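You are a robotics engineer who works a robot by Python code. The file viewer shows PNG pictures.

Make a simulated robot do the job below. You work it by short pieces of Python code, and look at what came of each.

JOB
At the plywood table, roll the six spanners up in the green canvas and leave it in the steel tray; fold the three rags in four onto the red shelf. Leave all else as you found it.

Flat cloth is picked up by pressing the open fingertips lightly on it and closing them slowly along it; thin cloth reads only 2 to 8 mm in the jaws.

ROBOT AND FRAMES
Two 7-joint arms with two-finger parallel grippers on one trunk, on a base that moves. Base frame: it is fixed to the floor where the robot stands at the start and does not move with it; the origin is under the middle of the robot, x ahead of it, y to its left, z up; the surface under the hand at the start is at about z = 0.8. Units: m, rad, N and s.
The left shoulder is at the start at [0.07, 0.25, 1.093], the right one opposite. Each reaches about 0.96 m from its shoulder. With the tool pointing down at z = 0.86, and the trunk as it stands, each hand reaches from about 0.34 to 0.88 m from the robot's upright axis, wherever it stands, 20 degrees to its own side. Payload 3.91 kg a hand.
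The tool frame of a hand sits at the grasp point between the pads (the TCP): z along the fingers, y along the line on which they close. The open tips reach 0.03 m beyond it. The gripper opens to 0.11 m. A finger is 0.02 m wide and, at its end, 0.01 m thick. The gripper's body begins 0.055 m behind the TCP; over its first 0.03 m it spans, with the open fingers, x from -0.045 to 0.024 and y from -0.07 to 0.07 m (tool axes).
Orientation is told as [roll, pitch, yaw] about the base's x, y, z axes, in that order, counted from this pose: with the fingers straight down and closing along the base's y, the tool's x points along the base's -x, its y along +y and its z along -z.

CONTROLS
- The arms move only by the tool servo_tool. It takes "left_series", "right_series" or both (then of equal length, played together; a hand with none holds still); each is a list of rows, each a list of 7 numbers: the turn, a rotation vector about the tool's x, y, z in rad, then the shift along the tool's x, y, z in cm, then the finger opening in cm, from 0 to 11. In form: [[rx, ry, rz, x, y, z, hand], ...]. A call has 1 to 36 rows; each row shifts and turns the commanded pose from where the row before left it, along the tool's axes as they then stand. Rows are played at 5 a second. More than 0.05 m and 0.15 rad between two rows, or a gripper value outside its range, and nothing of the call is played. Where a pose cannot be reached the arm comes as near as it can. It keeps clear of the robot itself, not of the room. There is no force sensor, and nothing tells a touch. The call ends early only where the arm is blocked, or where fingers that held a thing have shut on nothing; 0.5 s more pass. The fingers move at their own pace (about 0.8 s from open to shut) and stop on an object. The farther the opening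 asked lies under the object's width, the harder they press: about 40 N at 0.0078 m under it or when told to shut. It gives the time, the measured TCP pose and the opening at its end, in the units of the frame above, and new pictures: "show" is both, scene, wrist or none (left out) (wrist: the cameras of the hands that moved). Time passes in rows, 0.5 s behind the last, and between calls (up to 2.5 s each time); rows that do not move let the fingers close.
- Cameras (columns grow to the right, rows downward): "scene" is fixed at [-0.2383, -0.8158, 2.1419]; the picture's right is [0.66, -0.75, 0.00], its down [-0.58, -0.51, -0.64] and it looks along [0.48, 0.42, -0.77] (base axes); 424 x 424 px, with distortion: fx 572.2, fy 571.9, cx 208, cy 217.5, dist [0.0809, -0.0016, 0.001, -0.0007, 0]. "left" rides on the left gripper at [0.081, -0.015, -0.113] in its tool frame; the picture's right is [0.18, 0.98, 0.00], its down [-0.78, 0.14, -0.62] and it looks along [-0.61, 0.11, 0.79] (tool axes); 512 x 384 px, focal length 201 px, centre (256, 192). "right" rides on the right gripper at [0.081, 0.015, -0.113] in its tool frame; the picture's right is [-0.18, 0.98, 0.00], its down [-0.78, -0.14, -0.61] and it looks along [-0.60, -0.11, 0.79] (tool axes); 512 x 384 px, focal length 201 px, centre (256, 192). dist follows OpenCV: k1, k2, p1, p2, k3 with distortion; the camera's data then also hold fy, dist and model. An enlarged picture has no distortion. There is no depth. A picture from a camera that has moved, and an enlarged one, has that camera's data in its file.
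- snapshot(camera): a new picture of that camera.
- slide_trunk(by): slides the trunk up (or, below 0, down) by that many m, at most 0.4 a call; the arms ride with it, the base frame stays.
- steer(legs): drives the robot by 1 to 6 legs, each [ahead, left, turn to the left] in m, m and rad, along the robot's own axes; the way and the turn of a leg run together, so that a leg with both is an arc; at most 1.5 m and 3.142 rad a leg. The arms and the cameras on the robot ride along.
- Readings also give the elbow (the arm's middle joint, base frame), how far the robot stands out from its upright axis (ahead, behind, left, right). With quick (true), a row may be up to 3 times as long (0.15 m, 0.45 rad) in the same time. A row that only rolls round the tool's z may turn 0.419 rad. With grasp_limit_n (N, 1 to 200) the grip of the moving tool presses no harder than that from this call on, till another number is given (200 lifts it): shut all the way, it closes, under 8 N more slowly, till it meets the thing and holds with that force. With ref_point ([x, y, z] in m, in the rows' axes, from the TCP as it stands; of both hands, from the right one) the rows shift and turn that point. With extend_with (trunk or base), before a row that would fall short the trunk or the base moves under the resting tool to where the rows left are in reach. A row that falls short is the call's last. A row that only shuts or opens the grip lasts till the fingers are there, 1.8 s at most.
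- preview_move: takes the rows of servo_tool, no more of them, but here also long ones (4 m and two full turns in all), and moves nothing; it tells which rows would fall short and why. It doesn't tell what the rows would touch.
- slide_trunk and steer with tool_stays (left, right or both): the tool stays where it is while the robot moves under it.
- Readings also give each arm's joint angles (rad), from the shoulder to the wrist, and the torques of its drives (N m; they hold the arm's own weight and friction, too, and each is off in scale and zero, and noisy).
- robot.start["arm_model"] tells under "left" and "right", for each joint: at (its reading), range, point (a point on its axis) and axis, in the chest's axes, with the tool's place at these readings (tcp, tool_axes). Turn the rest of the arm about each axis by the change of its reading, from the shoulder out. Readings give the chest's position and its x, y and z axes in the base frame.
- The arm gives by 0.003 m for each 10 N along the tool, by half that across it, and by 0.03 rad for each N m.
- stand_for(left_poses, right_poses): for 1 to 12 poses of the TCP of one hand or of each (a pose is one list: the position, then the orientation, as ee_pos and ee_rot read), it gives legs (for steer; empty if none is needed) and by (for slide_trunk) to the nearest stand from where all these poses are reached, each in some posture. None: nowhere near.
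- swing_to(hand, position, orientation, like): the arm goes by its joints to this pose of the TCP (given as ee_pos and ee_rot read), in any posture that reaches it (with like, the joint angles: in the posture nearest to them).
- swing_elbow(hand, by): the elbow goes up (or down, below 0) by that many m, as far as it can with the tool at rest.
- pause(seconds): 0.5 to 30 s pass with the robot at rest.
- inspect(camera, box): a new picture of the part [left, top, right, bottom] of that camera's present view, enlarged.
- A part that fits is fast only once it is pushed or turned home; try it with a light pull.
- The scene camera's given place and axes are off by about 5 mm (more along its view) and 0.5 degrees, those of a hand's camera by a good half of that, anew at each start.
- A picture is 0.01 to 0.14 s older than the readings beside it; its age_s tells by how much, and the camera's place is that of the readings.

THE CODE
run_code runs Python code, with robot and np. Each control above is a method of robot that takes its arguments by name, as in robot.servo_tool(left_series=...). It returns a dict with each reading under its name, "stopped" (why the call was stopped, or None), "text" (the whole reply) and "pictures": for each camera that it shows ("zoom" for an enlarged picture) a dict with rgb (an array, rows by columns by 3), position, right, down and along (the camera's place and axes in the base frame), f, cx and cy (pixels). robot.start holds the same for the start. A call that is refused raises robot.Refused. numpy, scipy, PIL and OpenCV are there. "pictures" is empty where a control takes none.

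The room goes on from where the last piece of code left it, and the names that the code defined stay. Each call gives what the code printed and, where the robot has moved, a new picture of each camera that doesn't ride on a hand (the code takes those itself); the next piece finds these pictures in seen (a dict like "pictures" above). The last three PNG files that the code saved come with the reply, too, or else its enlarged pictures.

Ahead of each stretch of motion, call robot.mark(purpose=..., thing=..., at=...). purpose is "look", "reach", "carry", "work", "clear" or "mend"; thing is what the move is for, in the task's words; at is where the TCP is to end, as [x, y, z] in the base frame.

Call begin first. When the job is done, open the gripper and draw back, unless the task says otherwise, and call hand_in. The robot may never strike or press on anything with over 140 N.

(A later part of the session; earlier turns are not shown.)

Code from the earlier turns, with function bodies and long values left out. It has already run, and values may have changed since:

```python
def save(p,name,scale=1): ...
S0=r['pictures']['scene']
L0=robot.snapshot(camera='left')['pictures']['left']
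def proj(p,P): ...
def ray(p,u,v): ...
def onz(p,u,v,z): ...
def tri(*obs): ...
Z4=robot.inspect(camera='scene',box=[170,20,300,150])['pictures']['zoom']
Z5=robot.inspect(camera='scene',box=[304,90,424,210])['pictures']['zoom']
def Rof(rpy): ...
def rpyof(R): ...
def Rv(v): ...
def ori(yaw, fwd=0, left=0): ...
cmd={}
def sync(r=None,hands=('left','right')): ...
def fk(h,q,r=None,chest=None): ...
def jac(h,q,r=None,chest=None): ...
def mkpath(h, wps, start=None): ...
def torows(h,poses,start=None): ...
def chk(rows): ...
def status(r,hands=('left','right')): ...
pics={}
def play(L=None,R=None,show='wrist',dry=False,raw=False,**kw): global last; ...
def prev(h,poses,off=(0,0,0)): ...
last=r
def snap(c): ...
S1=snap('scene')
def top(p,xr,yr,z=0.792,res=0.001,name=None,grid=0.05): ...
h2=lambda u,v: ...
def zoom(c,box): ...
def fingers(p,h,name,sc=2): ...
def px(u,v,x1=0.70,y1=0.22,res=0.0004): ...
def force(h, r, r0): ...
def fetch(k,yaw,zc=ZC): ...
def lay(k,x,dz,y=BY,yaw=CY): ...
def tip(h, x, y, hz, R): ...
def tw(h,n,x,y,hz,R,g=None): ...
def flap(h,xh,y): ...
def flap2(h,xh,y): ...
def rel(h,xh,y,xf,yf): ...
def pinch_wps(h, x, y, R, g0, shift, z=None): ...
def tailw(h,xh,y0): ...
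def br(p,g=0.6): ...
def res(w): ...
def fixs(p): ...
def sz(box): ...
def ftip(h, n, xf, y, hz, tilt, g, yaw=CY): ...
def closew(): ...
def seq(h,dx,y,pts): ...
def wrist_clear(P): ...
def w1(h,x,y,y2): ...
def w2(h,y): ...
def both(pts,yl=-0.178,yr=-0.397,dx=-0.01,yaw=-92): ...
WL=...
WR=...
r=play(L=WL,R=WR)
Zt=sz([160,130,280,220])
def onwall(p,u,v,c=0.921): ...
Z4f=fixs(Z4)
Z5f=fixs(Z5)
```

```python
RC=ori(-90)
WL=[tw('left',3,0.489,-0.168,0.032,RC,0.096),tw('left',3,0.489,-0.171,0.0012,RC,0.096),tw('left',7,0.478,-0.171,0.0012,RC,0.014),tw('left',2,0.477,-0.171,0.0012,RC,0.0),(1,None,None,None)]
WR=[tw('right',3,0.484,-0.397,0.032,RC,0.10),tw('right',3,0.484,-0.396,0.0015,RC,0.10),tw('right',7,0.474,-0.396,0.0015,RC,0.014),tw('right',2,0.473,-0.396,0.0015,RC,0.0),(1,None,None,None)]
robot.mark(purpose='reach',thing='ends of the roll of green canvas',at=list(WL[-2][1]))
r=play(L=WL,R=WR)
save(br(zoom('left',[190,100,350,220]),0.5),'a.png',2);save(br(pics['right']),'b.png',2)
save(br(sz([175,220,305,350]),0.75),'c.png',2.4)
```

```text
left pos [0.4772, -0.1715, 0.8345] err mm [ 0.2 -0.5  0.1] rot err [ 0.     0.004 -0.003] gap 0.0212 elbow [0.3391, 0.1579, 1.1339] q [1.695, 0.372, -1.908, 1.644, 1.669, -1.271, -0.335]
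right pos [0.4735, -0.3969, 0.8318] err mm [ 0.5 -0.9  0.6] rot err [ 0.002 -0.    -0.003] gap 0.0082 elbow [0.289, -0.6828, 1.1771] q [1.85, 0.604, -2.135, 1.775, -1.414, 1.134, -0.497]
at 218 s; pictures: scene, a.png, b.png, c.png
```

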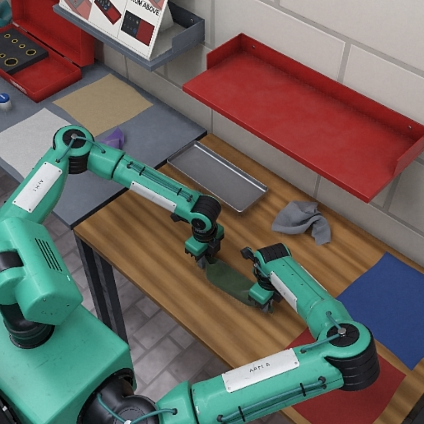

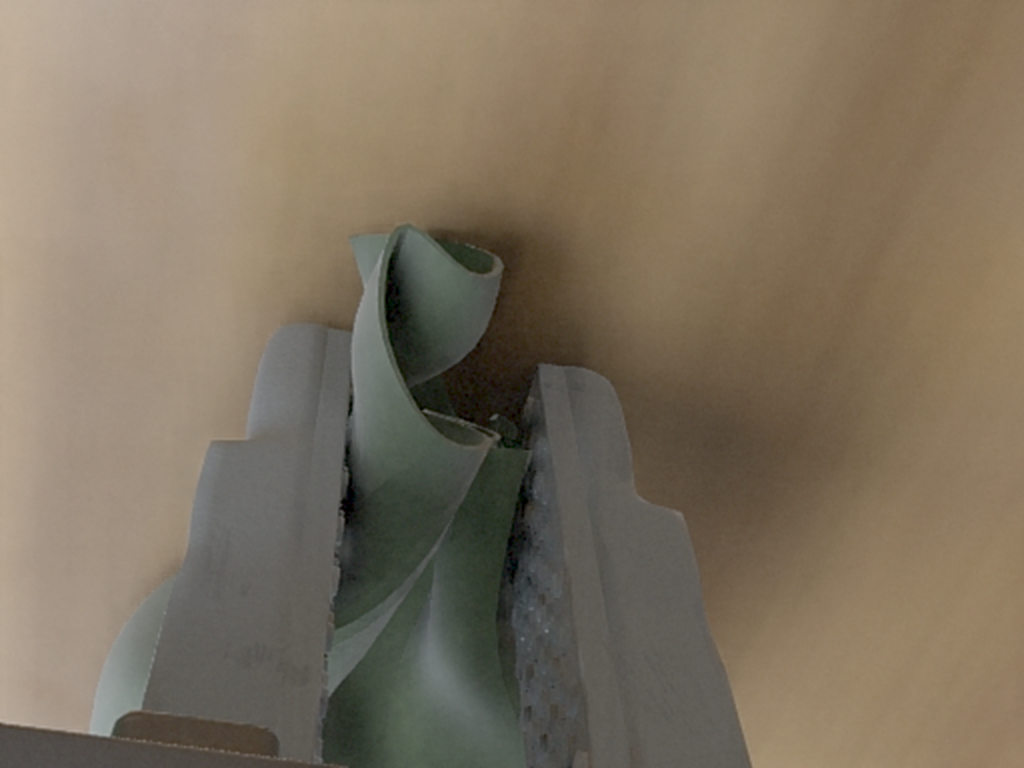

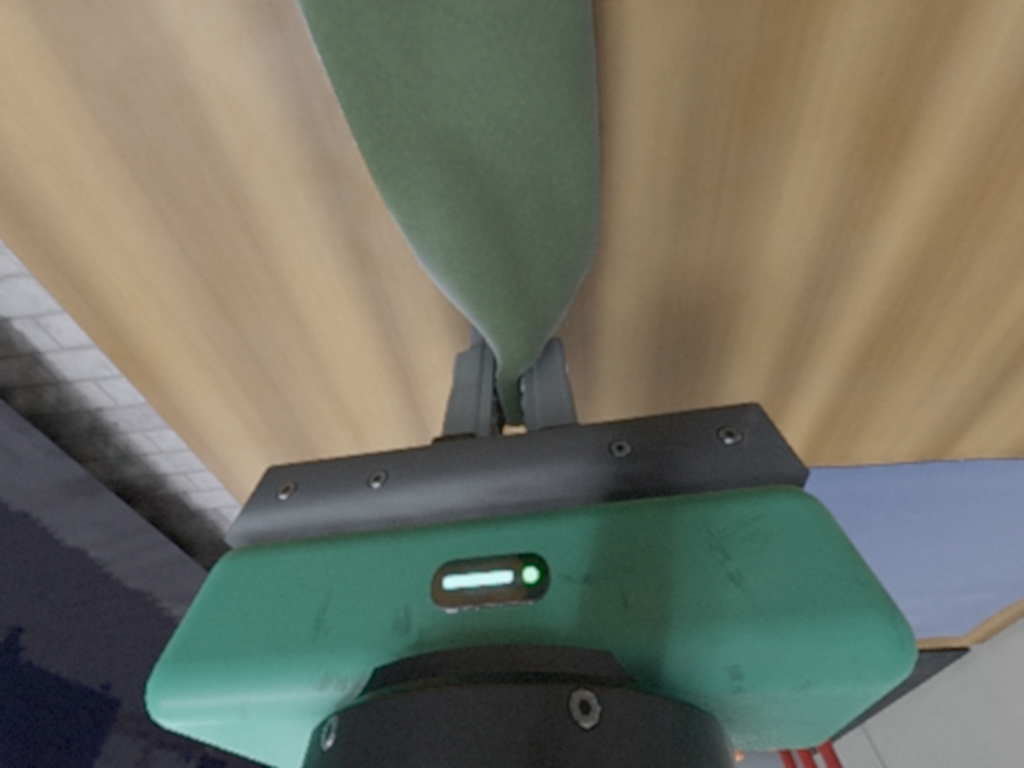

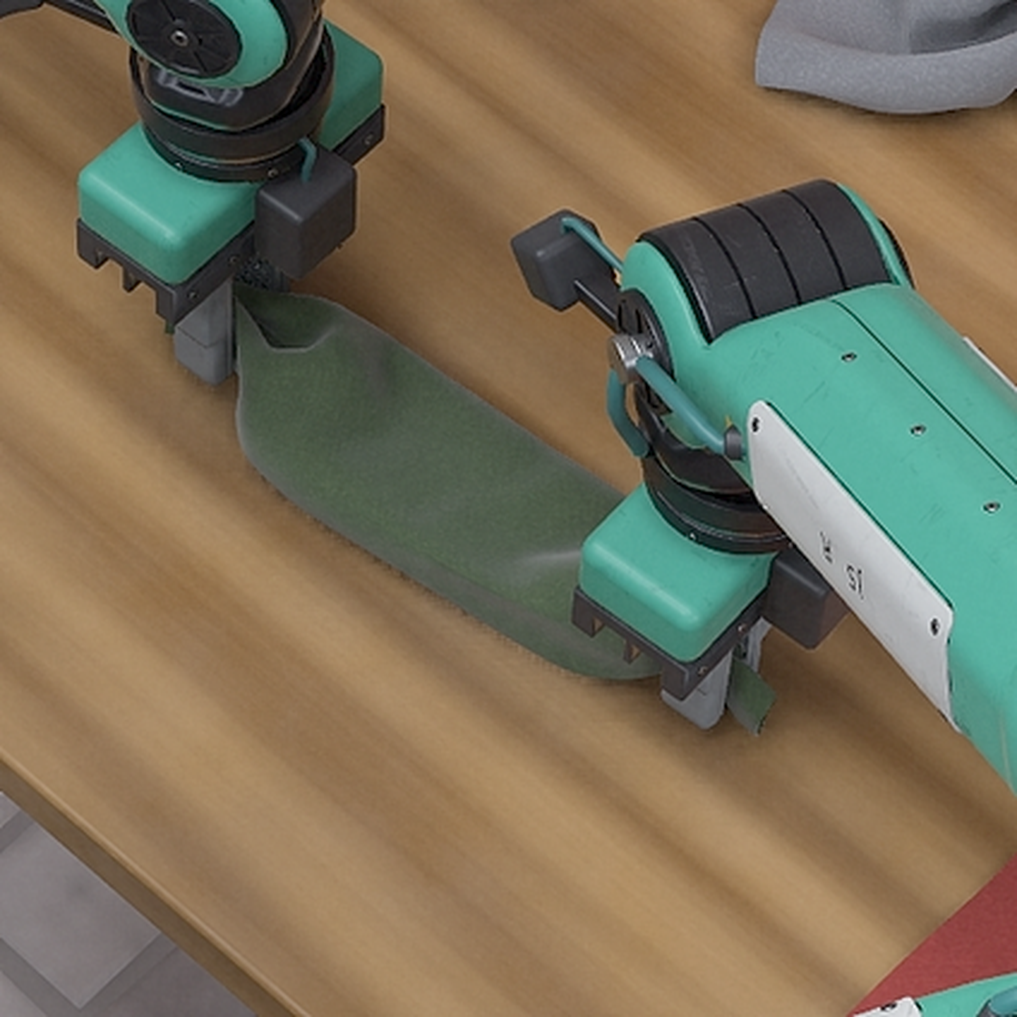

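```python
WL,WR=both([(5,0.482,0.045,5)],yl=-0.171,yr=-0.396,dx=-0.005,yaw=-90)
robot.mark(purpose='carry',thing='roll of green canvas to the steel tray',at=[0.763,0.135,0.84])
r=play(L=WL,R=WR)
save(br(zoom('left',[190,100,350,220]),0.5),'a.png',2);save(br(pics['right']),'b.png',2)
save(br(sz([175,215,305,345]),0.75),'c.png',2.4)
```

```text
left pos [0.4793, -0.1717, 0.8778] err mm [-0.1 -0.7 -0.3] rot err [ 0.004  0.    -0.003] gap 0.0204 elbow [0.3329, 0.1649, 1.1599] q [1.766, 0.391, -1.88, 1.709, 1.63, -1.295, -0.279]
right pos [0.4742, -0.3971, 0.8747] err mm [-0.2 -1.1  0.1] rot err [-0.002  0.003 -0.002] gap 0.008 elbow [0.2759, -0.6912, 1.204] q [1.943, 0.628, -2.131, 1.841, -1.44, 1.141, -0.45]
at 221 s; pictures: scene, a.png, b.png, c.png
```

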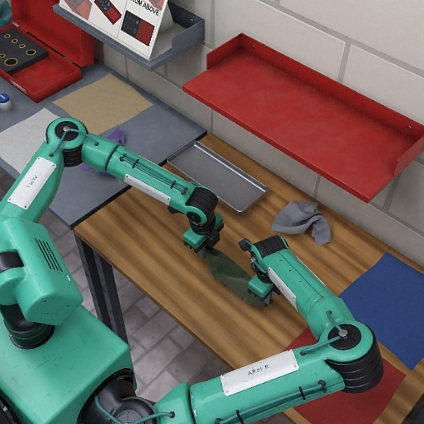

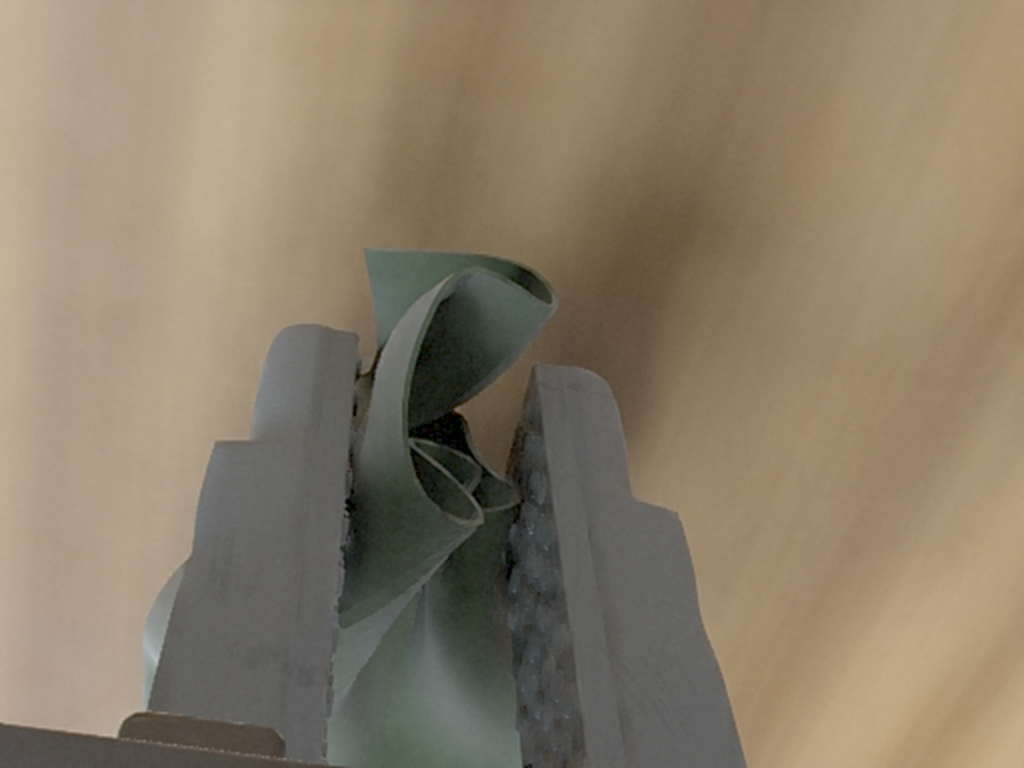

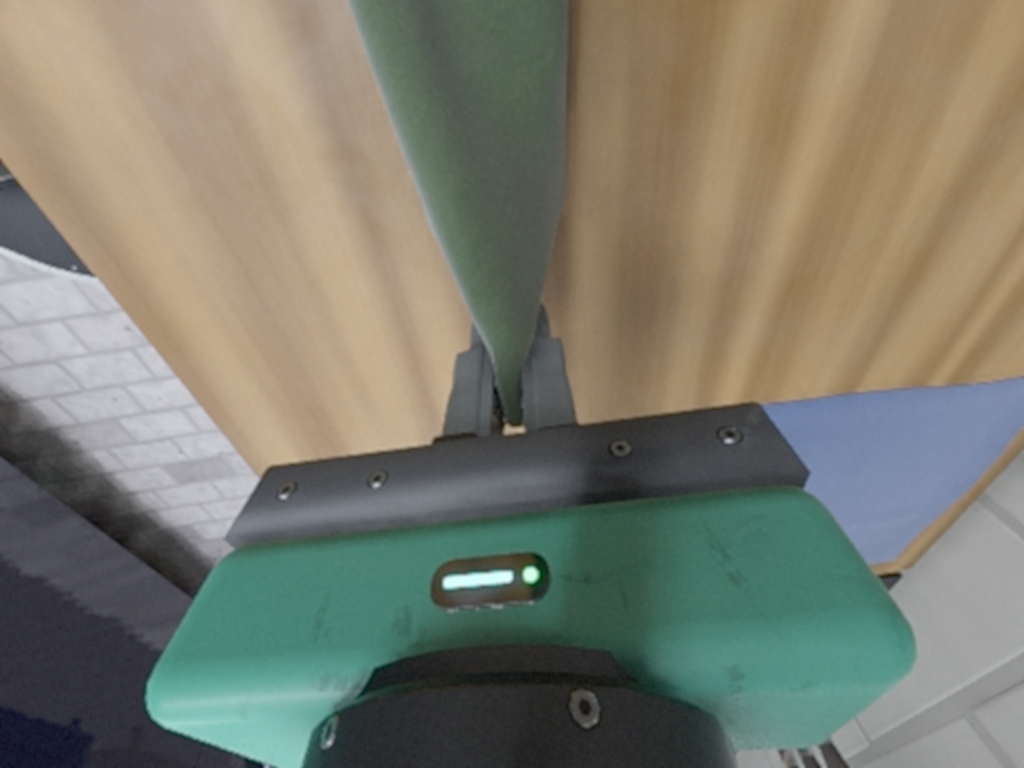

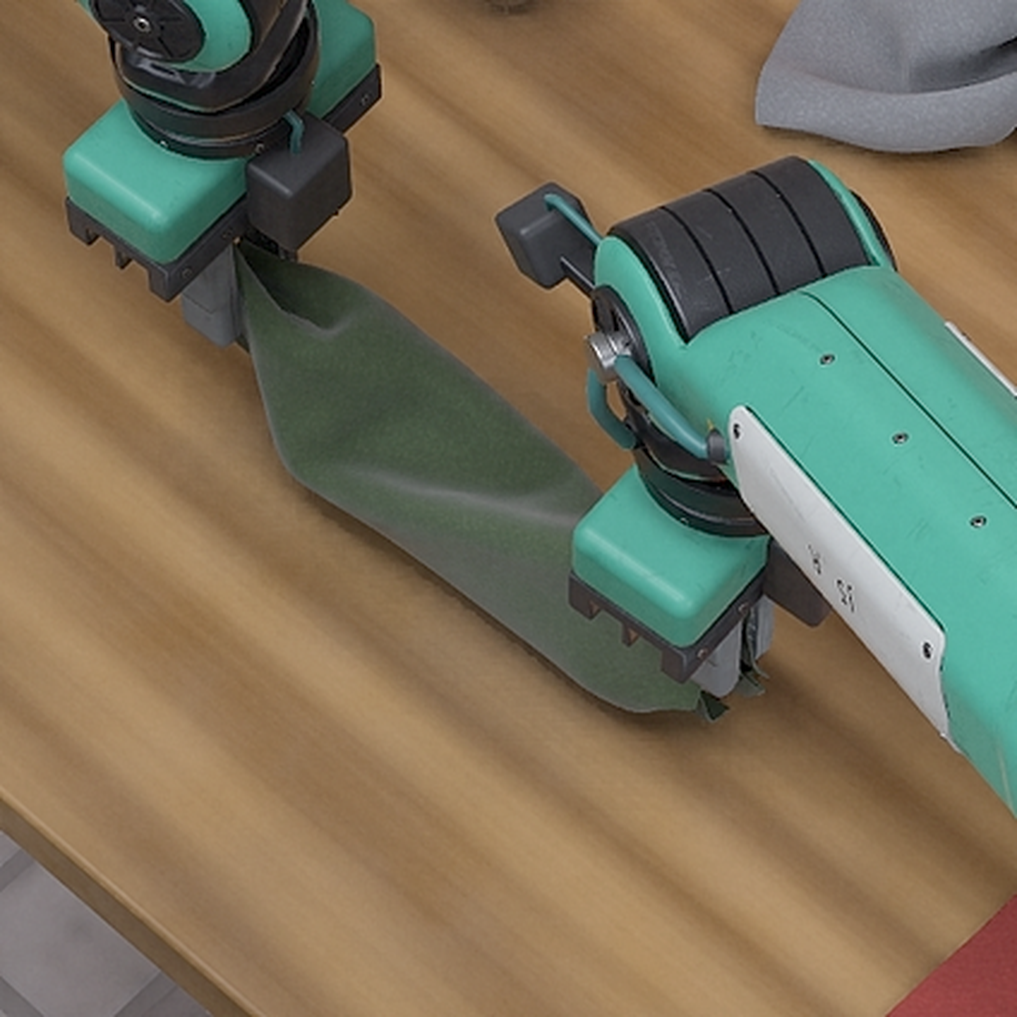

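```python
WL,WR=both([(5,0.49,0.095,20)],yl=-0.170,yr=-0.397,dx=-0.008,yaw=-91)
r=play(L=WL,R=WR)
assert r['left_finger_gap']>0.002 and r['right_finger_gap']>0.002
save(br(sz([175,205,305,335]),0.75),'a.png',2.4)
def resync(r0,r1):
    # carry the commanded poses along with the base / trunk
    for h in('left','right'):
        p0,R0_=np.array(r0[h+'_ee_pos']),Rof(r0[h+'_ee_rot']);p1,R1_=np.array(r1[h+'_ee_pos']),Rof(r1[h+'_ee_rot'])
        dy=r1['robot x, y, heading'][2]-r0['robot x, y, heading'][2]
        cmd[h][0]=p1+(cmd[h][0]-p0);cmd[h][1]=Rv([0,0,dy])@cmd[h][1]
def drive(legs,**kw):
    global last
    r0=last;r=robot.steer(legs=legs,**kw);last=r;resync(r0,r);print(r['robot x, y, heading'],r['chest position']);status(r);return r
r=drive([[0.105,0.14,0.0]])
save(br(sz([160,160,300,300]),0.75),'b.png',2.4);save(br(snap('right')),'c.png',2)
```

```text
left pos [0.4796, -0.1705, 0.9264] err mm [-0.1 -0.5  0. ] rot err [ 0.005  0.002 -0.001] gap 0.0204 elbow [0.319, 0.1761, 1.199] q [1.876, 0.421, -1.895, 1.864, 1.426, -1.258, -0.117]
right pos [0.4711, -0.3982, 0.9235] err mm [-0.6 -1.2  0.6] rot err [ 0.001 -0.002 -0.001] gap 0.008 elbow [0.2491, -0.7091, 1.2348] q [2.061, 0.682, -2.147, 2.014, -1.691, 1.084, -0.223]
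[-0.0025, -0.0806, 0.003] [0.0014, -0.0815, 1.0929]
left pos [0.5851, -0.0307, 0.9259] err mm [-0.1 -0.5  0. ] rot err [ 0.003  0.004 -0.004] gap 0.0204 elbow [0.4231, 0.3158, 1.199] q [1.876, 0.422, -1.895, 1.862, 1.426, -1.258, -0.117]
right pos [0.5775, -0.2576, 0.9228] err mm [-0.6 -1.2  0.6] rot err [ 0.001  0.    -0.006] gap 0.008 elbow [0.3559, -0.57, 1.2349] q [2.061, 0.681, -2.147, 2.012, -1.688, 1.084, -0.225]
at 228 s; pictures: scene, a.png, b.png, c.png
```

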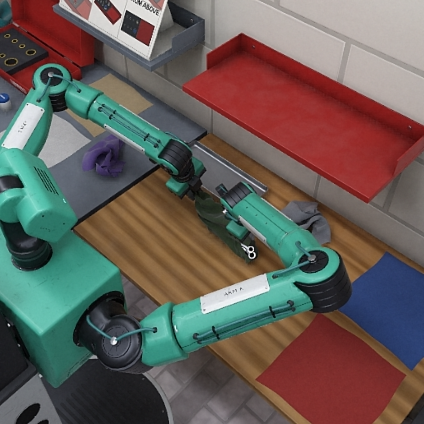

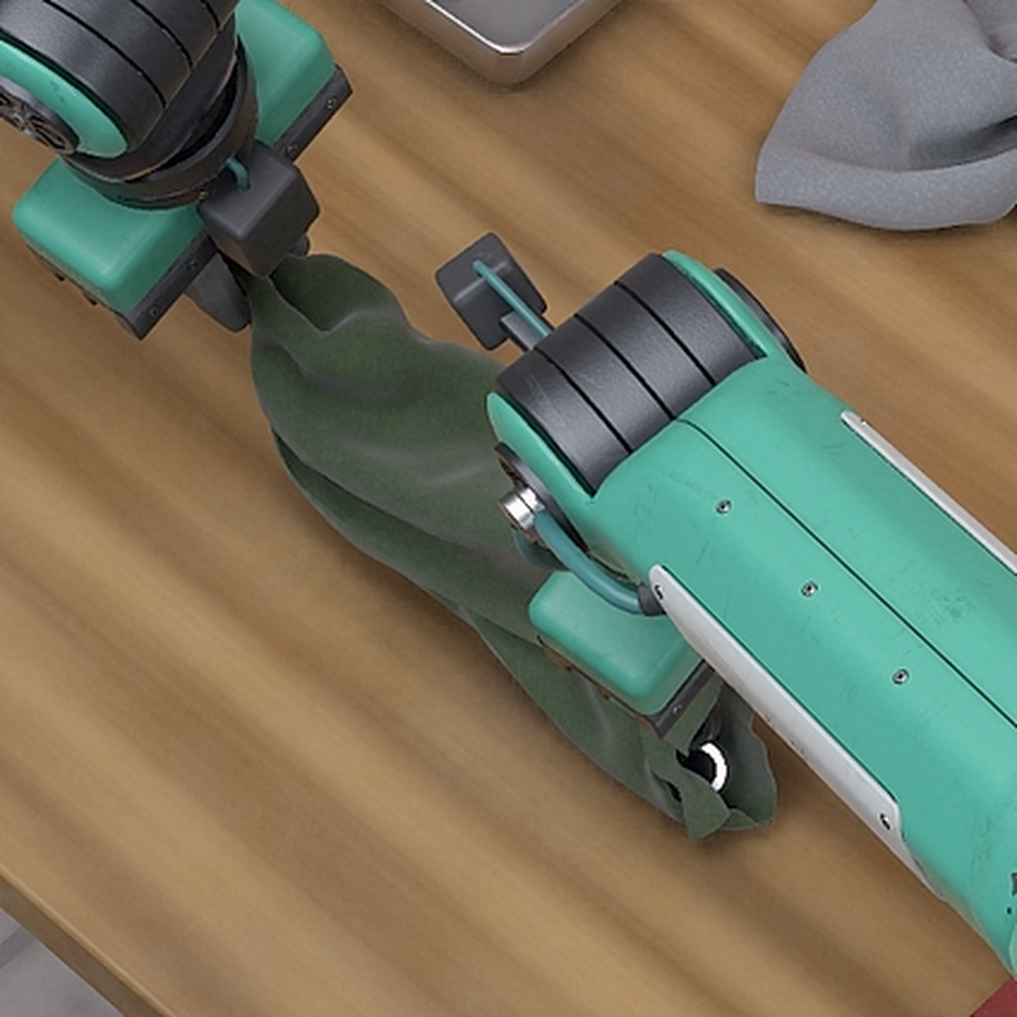

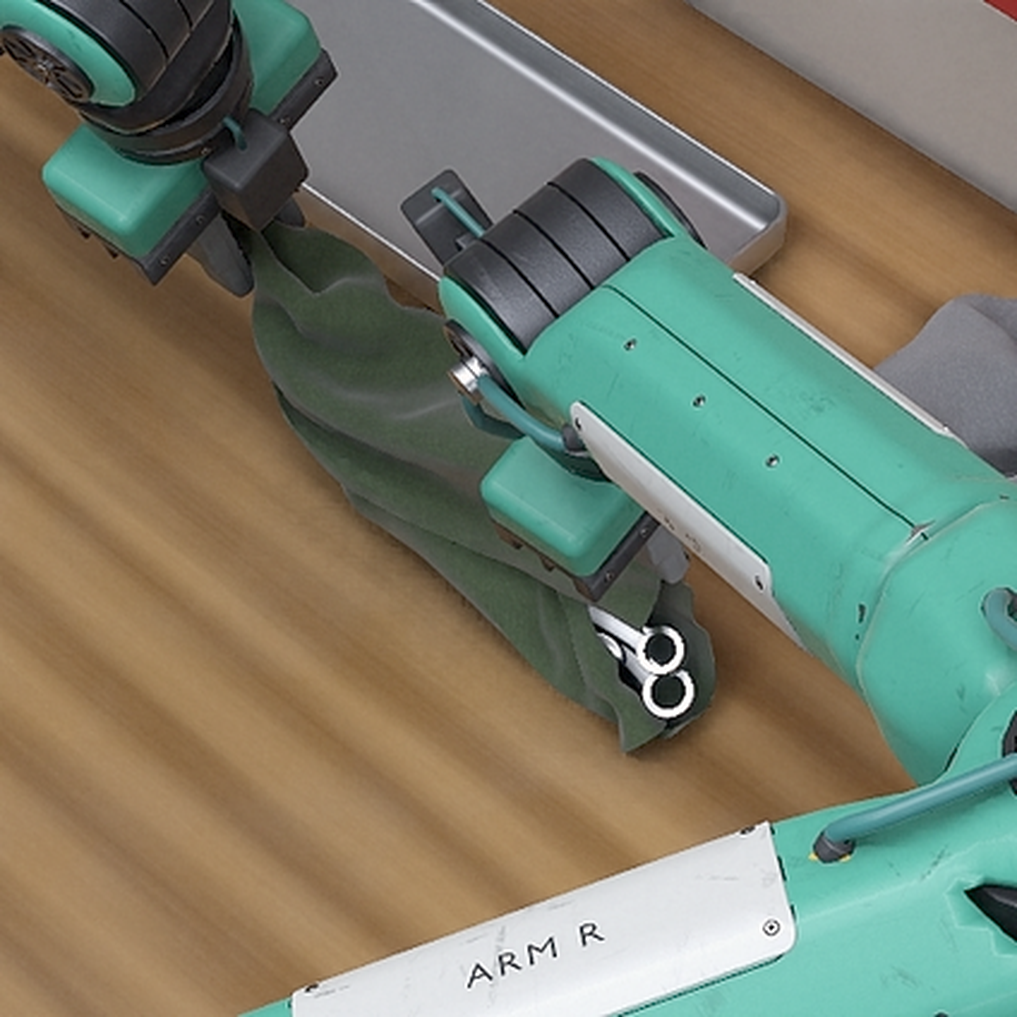

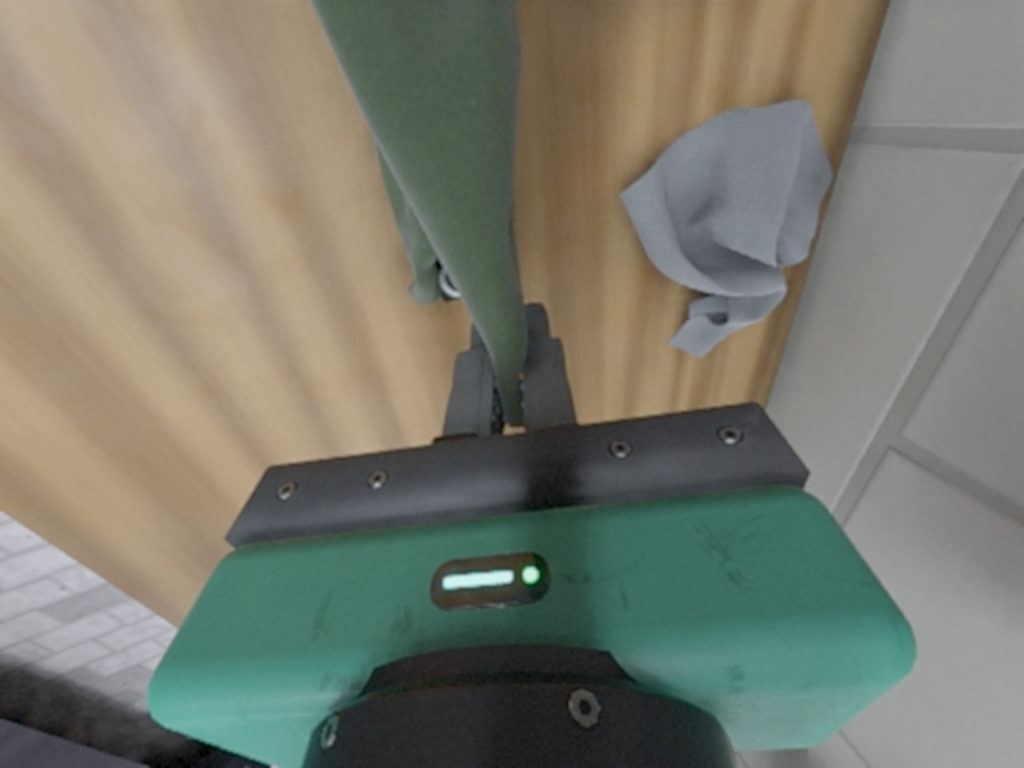

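```python
print(cmd)
s=snap('scene'); l=snap('left'); r_=snap('right')
save(br(l,0.8) if False else l,'l.png',2); save(r_,'r.png',2)
z=sz([130,130,290,290]); save(z,'z.png',1)
```

```text
{'left': [array([ 0.5852394 , -0.0302    ,  0.92589078]), array([[ 0.01040055,  0.9396373 ,  0.34201399],
       [ 0.9999281 , -0.01181483,  0.00205211],
       [ 0.00596907,  0.34196805, -0.93969262]]), 0.0], 'right': [array([ 0.5781394 , -0.2564    ,  0.92219078]), array([[ 0.01040055,  0.9396373 ,  0.34201399],
       [ 0.9999281 , -0.01181483,  0.00205211],
       [ 0.00596907,  0.34196805, -0.93969262]]), 0.0]}
at 232 s; pictures: l.png, r.png, z.png
```

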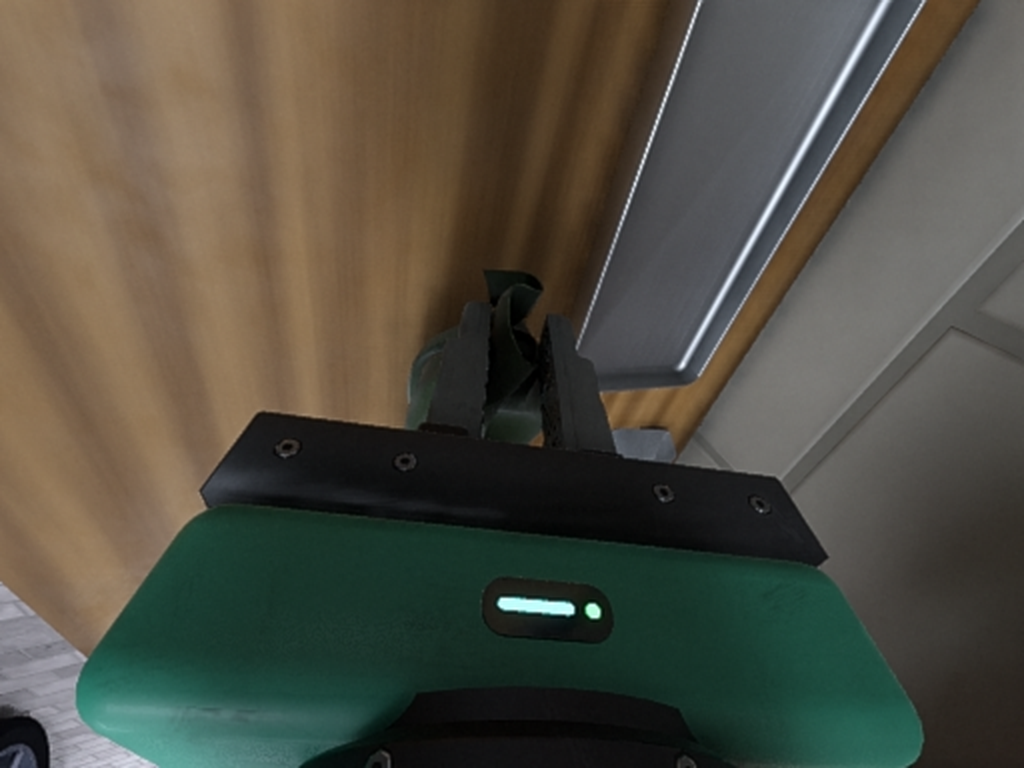

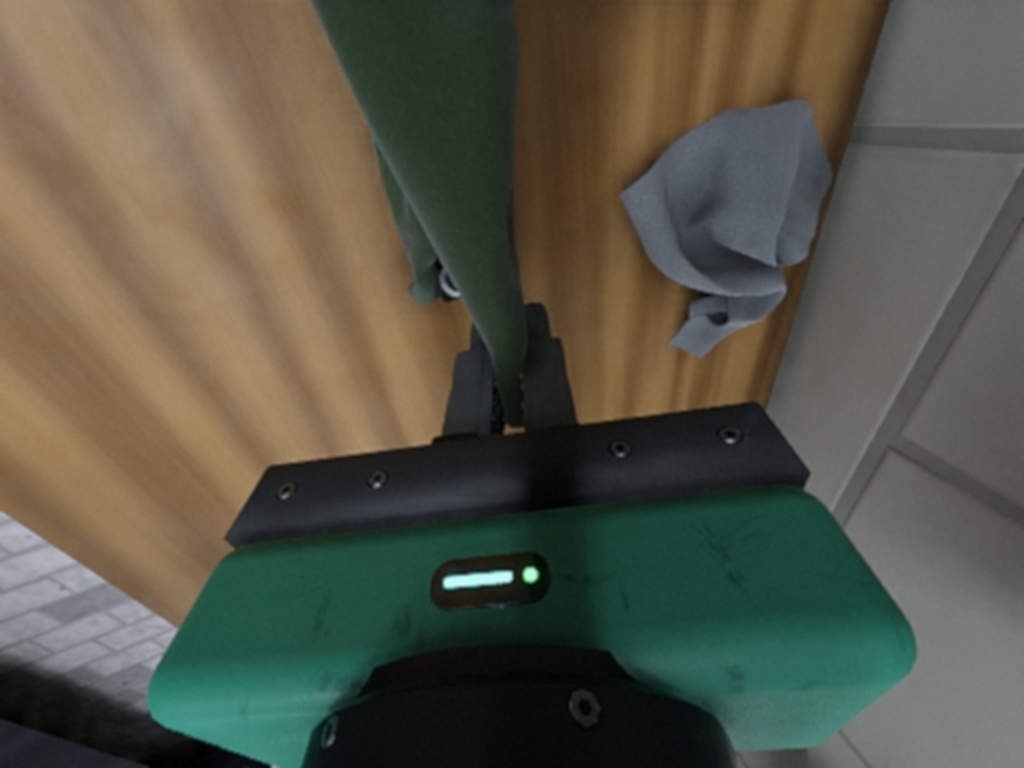

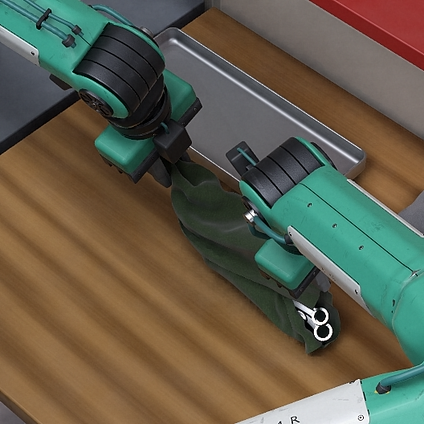

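```python
z1=sz([190,180,270,270]); save(br(z1,0.65),'z1.png',2)
z2=zoom('right',[170,70,290,190]); save(br(z2,0.6),'z2.png',2)
z3=zoom('left',[190,120,310,230]); save(br(z3,0.5),'z3.png',2)
print(z1['rgb'].shape,z2['rgb'].shape)
```

```text
(424, 424, 3) (384, 512, 3)
at 236 s; pictures: z1.png, z2.png, z3.png
```

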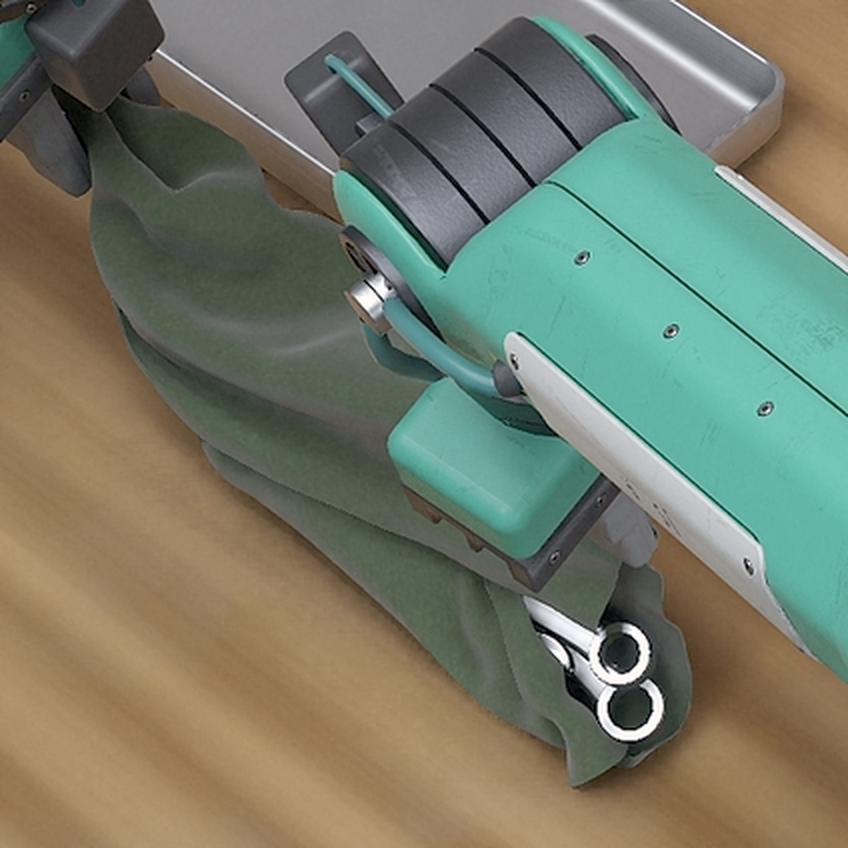

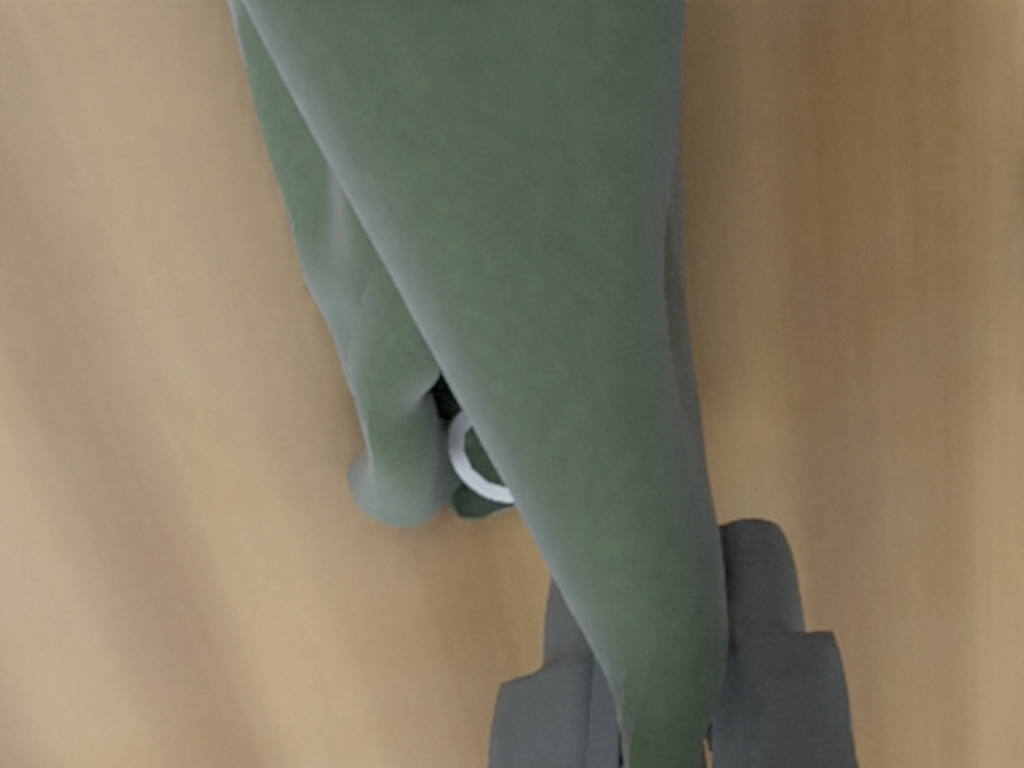

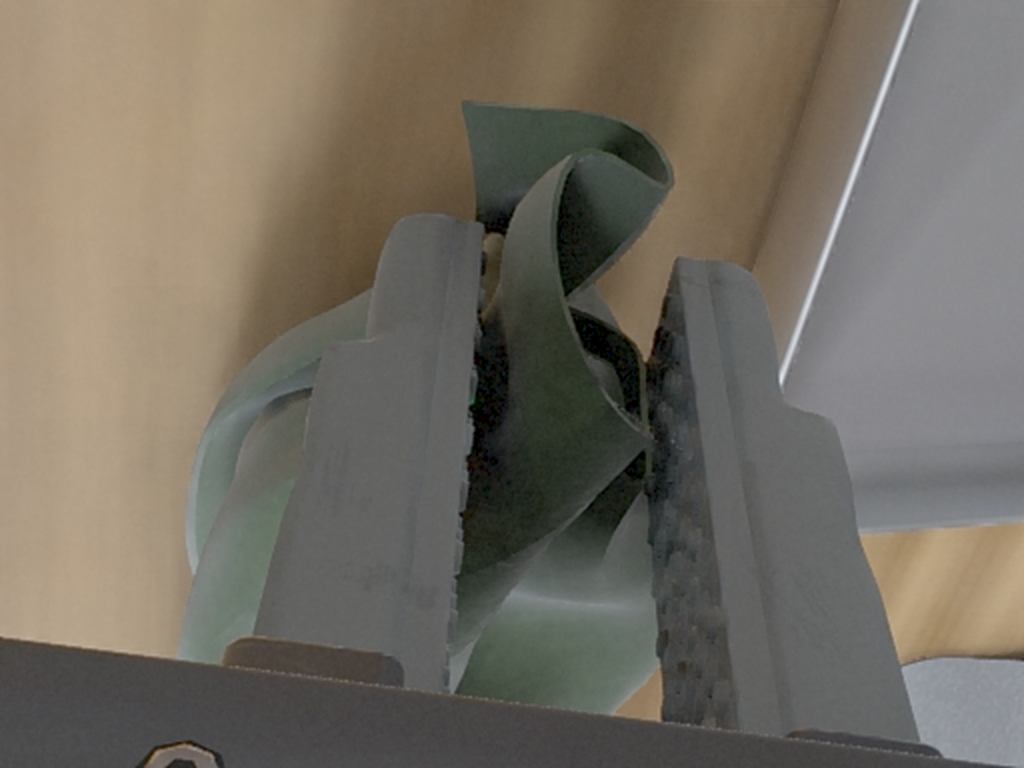

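```python
print(tri((z1,630/2,710/2),(z2,497/2,452/2)))
print(tri((z1,620/2,655/2),(z2,497/2,452/2)))
print(tri((z1,572/2,786/2),(z2,348/2,478/2)))
for u,v in [(630,710),(620,655),(572,786),(690,690),(610,768),(205,465),(120,320),(480,690)]:
    print((u,v),onz(z1,u/2,v/2,0.81).round(3))
top(z1,(0.45,0.70),(-0.36,0.02),z=0.81,res=0.0005,name='t.png')
```

```text
(array([ 0.58049672, -0.26355208,  0.81681409]), [0.0010627472606298432, 0.0010627472606298182])
(array([ 0.57962467, -0.25652909,  0.83798421]), [0.003127013216671715, 0.0031270132166718503])
(array([ 0.55416936, -0.26345336,  0.80542973]), [0.00032724233963249107, 0.00032724233963229385])
(630, 710) [ 0.586 -0.261  0.81 ]
(620, 655) [ 0.6   -0.246  0.81 ]
(572, 786) [ 0.552 -0.266  0.81 ]
(690, 690) [ 0.604 -0.27   0.81 ]
(610, 768) [ 0.565 -0.27   0.81 ]
(205, 465) [ 0.574 -0.099  0.81 ]
(120, 320) [ 0.601 -0.038  0.81 ]
(480, 690) [ 0.562 -0.221  0.81 ]
at 236 s; pictures: t.png
```

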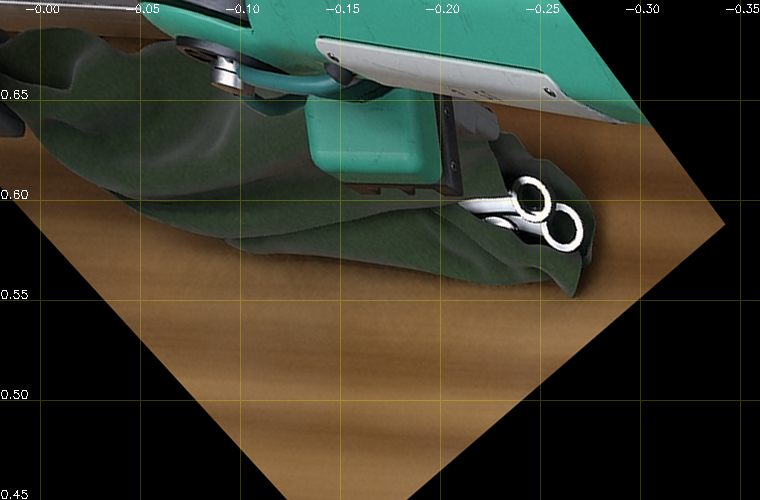

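```python
p0=fixs(robot.start['pictures']['scene'])
top(p0,(0.25,0.95),(-0.85,0.25),z=0.80,res=0.001,name='t0.png')
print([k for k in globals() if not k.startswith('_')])
```

```text
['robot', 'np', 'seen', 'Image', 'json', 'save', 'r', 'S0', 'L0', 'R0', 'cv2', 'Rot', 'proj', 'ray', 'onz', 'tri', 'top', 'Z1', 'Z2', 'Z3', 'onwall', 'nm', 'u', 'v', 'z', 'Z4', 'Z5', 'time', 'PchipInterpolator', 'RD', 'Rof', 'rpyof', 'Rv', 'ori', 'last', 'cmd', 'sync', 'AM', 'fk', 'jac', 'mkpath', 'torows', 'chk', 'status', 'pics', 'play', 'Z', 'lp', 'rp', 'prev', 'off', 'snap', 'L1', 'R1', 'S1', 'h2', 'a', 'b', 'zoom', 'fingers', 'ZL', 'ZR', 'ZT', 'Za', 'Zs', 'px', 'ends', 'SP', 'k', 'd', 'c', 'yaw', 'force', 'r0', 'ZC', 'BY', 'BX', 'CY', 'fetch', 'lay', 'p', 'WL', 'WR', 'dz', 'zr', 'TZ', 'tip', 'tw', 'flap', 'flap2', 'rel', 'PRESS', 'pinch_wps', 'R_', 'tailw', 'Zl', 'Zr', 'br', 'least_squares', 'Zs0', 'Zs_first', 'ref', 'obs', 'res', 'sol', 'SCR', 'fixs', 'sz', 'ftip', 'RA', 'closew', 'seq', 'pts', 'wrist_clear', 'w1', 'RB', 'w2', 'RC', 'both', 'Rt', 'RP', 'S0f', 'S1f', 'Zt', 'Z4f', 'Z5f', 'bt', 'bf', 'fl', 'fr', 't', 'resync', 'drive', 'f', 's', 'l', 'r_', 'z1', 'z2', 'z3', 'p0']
at 236 s; pictures: t0.png
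```

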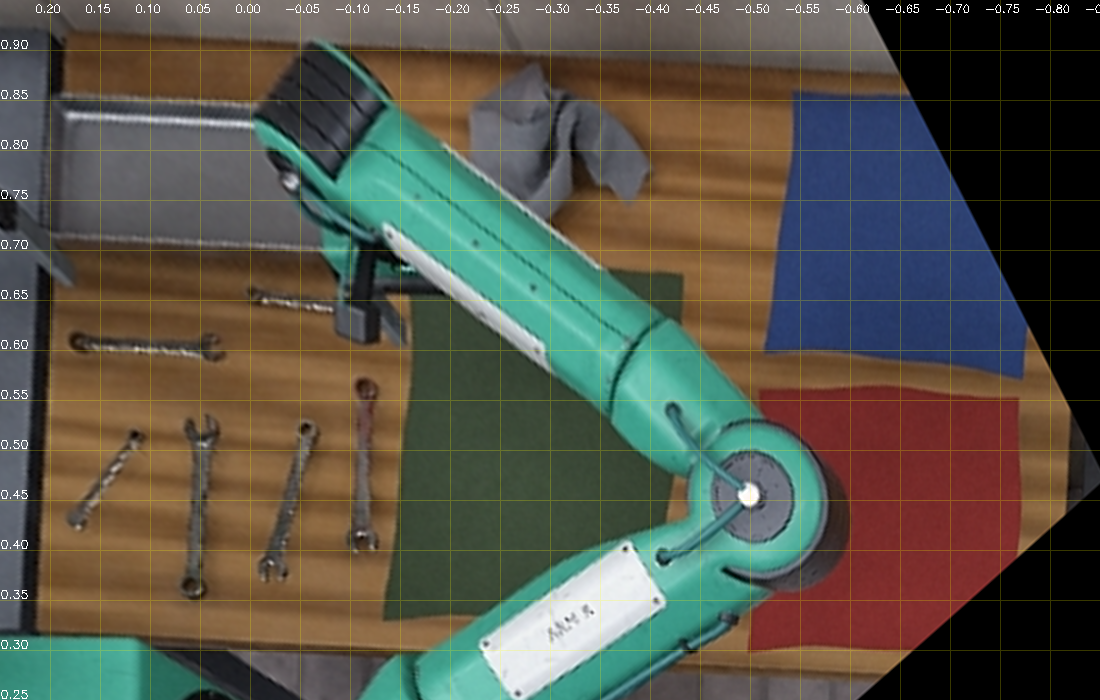

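```python
robot.mark(purpose='mend',thing='green canvas roll',at=[0.55,-0.15,0.84])
Rr=cmd['right'][1]
L=[tw('left',4,0.592,-0.034,0.05,ori(-91,12)),tw('left',5,0.572,-0.040,0.008,ori(-91,0))]
R=[tw('right',4,0.575,-0.260,0.055,ori(-91,12)),tw('right',5,0.548,-0.266,0.018,ori(-91,0))]
r=play(L=L,R=R,dry=True)
if 'every row' in r['text']:
    r=play(L=L,R=R)
    save(br(pics['left'],0.7),'l.png',2); save(br(pics['right'],0.7),'r.png',2)
    z1=sz([170,170,280,280]); save(br(z1,0.65),'z1.png',2)
```

```text
9 {'left_series': (np.float64(0.042), np.float64(1.18)), 'right_series': (np.float64(0.042), np.float64(1.05))}
every row is in reach
left pos [0.5713, -0.0409, 0.8418] err mm [-0.7 -0.9  0.6] rot err [ 0.002  0.004 -0.004] gap 0.0021 elbow [0.444, 0.293, 1.1359] q [1.702, 0.363, -1.892, 1.67, 1.667, -1.288, -0.319]
right pos [0.5469, -0.2673, 0.8487] err mm [-1.1 -1.3  1. ] rot err [ 0.    -0.    -0.009] gap 0.008 elbow [0.378, -0.5619, 1.1942] q [1.918, 0.656, -2.162, 1.894, -1.415, 1.136, -0.421]
at 238 s; pictures: scene, l.png, r.png, z1.png
```

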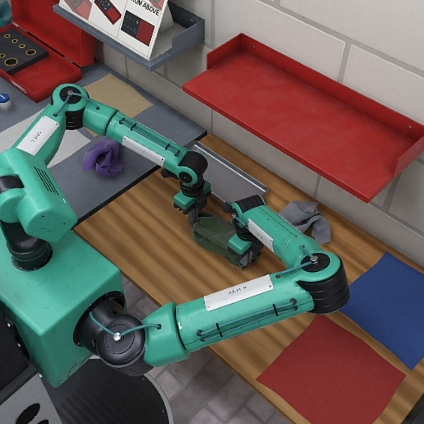

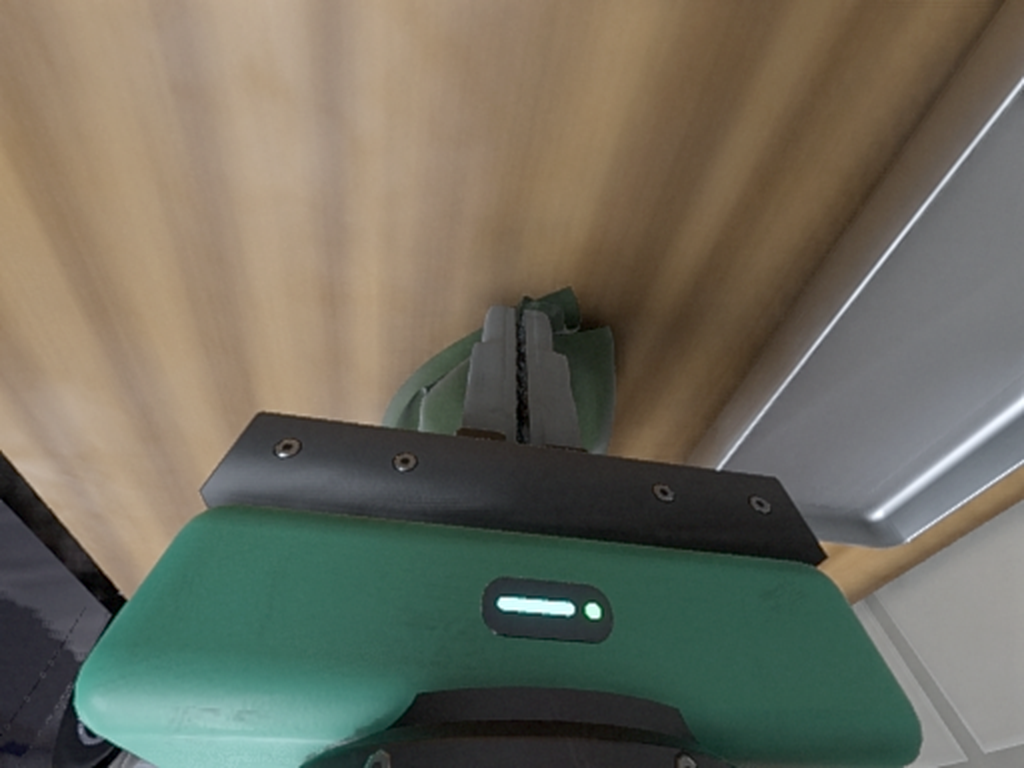

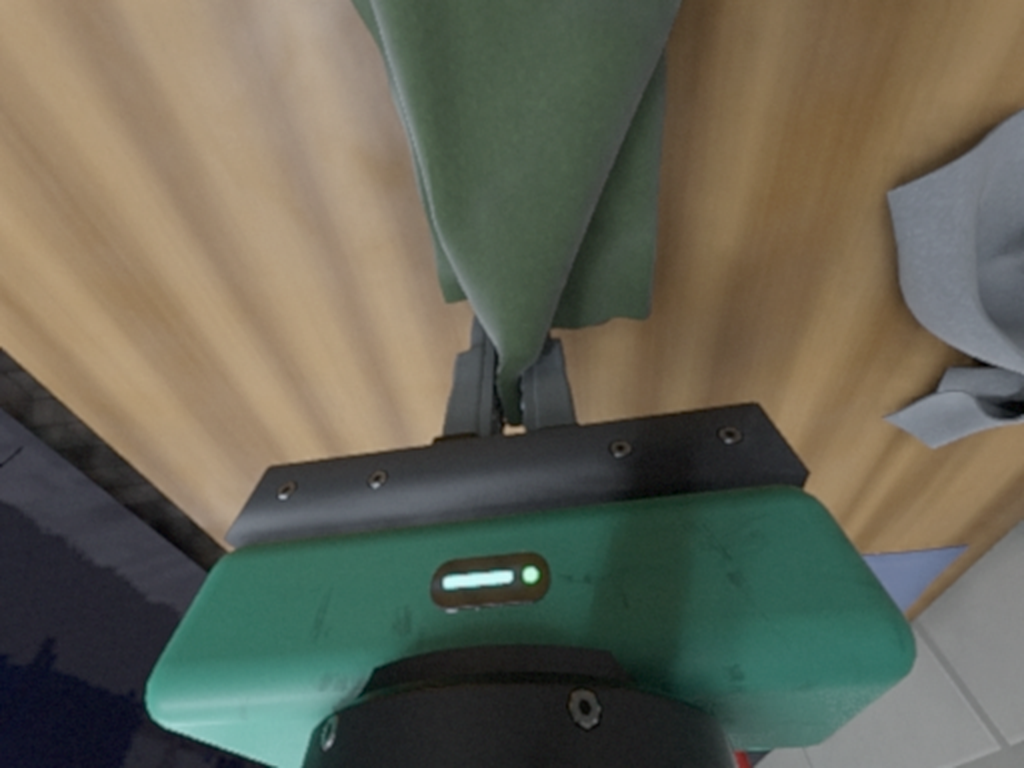

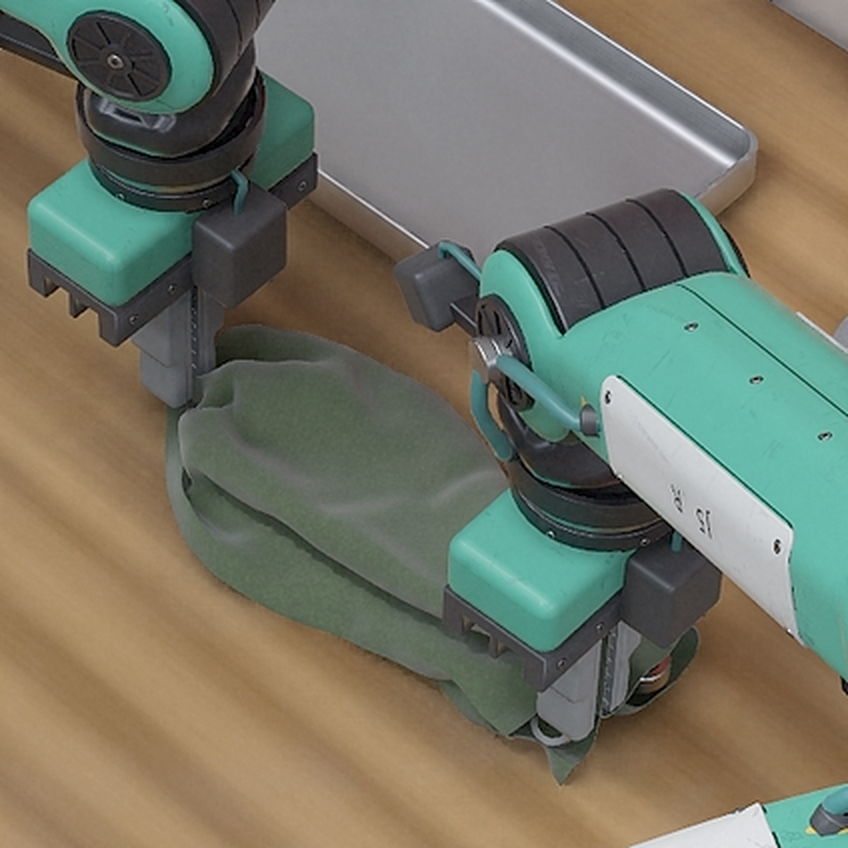

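```python
robot.mark(purpose='clear',thing='green canvas roll',at=[0.55,-0.15,0.93])
L=[tw('left',2,0.572,-0.038,0.012,ori(-91,0),0.03),tw('left',5,0.555,-0.035,0.11,ori(-91,0),0.04)]
R=[tw('right',2,0.548,-0.268,0.022,ori(-91,0),0.035),tw('right',5,0.55,-0.335,0.11,ori(-91,0),0.04)]
r=play(L=L,R=R,dry=True)
if 'every row' in r['text']:
    r=play(L=L,R=R)
    save(br(pics['left'],0.7),'l.png',2); save(br(pics['right'],0.7),'r.png',2)
    z1=sz([180,190,280,290]); save(br(z1,0.65),'z1.png',2)
```

```text
7 {'left_series': (np.float64(0.0), np.float64(3.08)), 'right_series': (np.float64(0.0), np.float64(3.42))}
every row is in reach
left pos [0.5546, -0.0363, 0.9434] err mm [-0.4 -1.3  0.2] rot err [ 0.004  0.005 -0.004] gap 0.0412 elbow [0.4281, 0.3089, 1.1921] q [1.848, 0.405, -1.81, 1.738, 1.803, -1.41, -0.311]
right pos [0.548, -0.3366, 0.9404] err mm [-2.  -1.6  0.7] rot err [-0.    -0.002 -0.007] gap 0.0412 elbow [0.3169, -0.6162, 1.2209] q [2.08, 0.836, -2.124, 1.909, -1.307, 1.314, -0.597]
at 240 s; pictures: scene, l.png, r.png, z1.png
```

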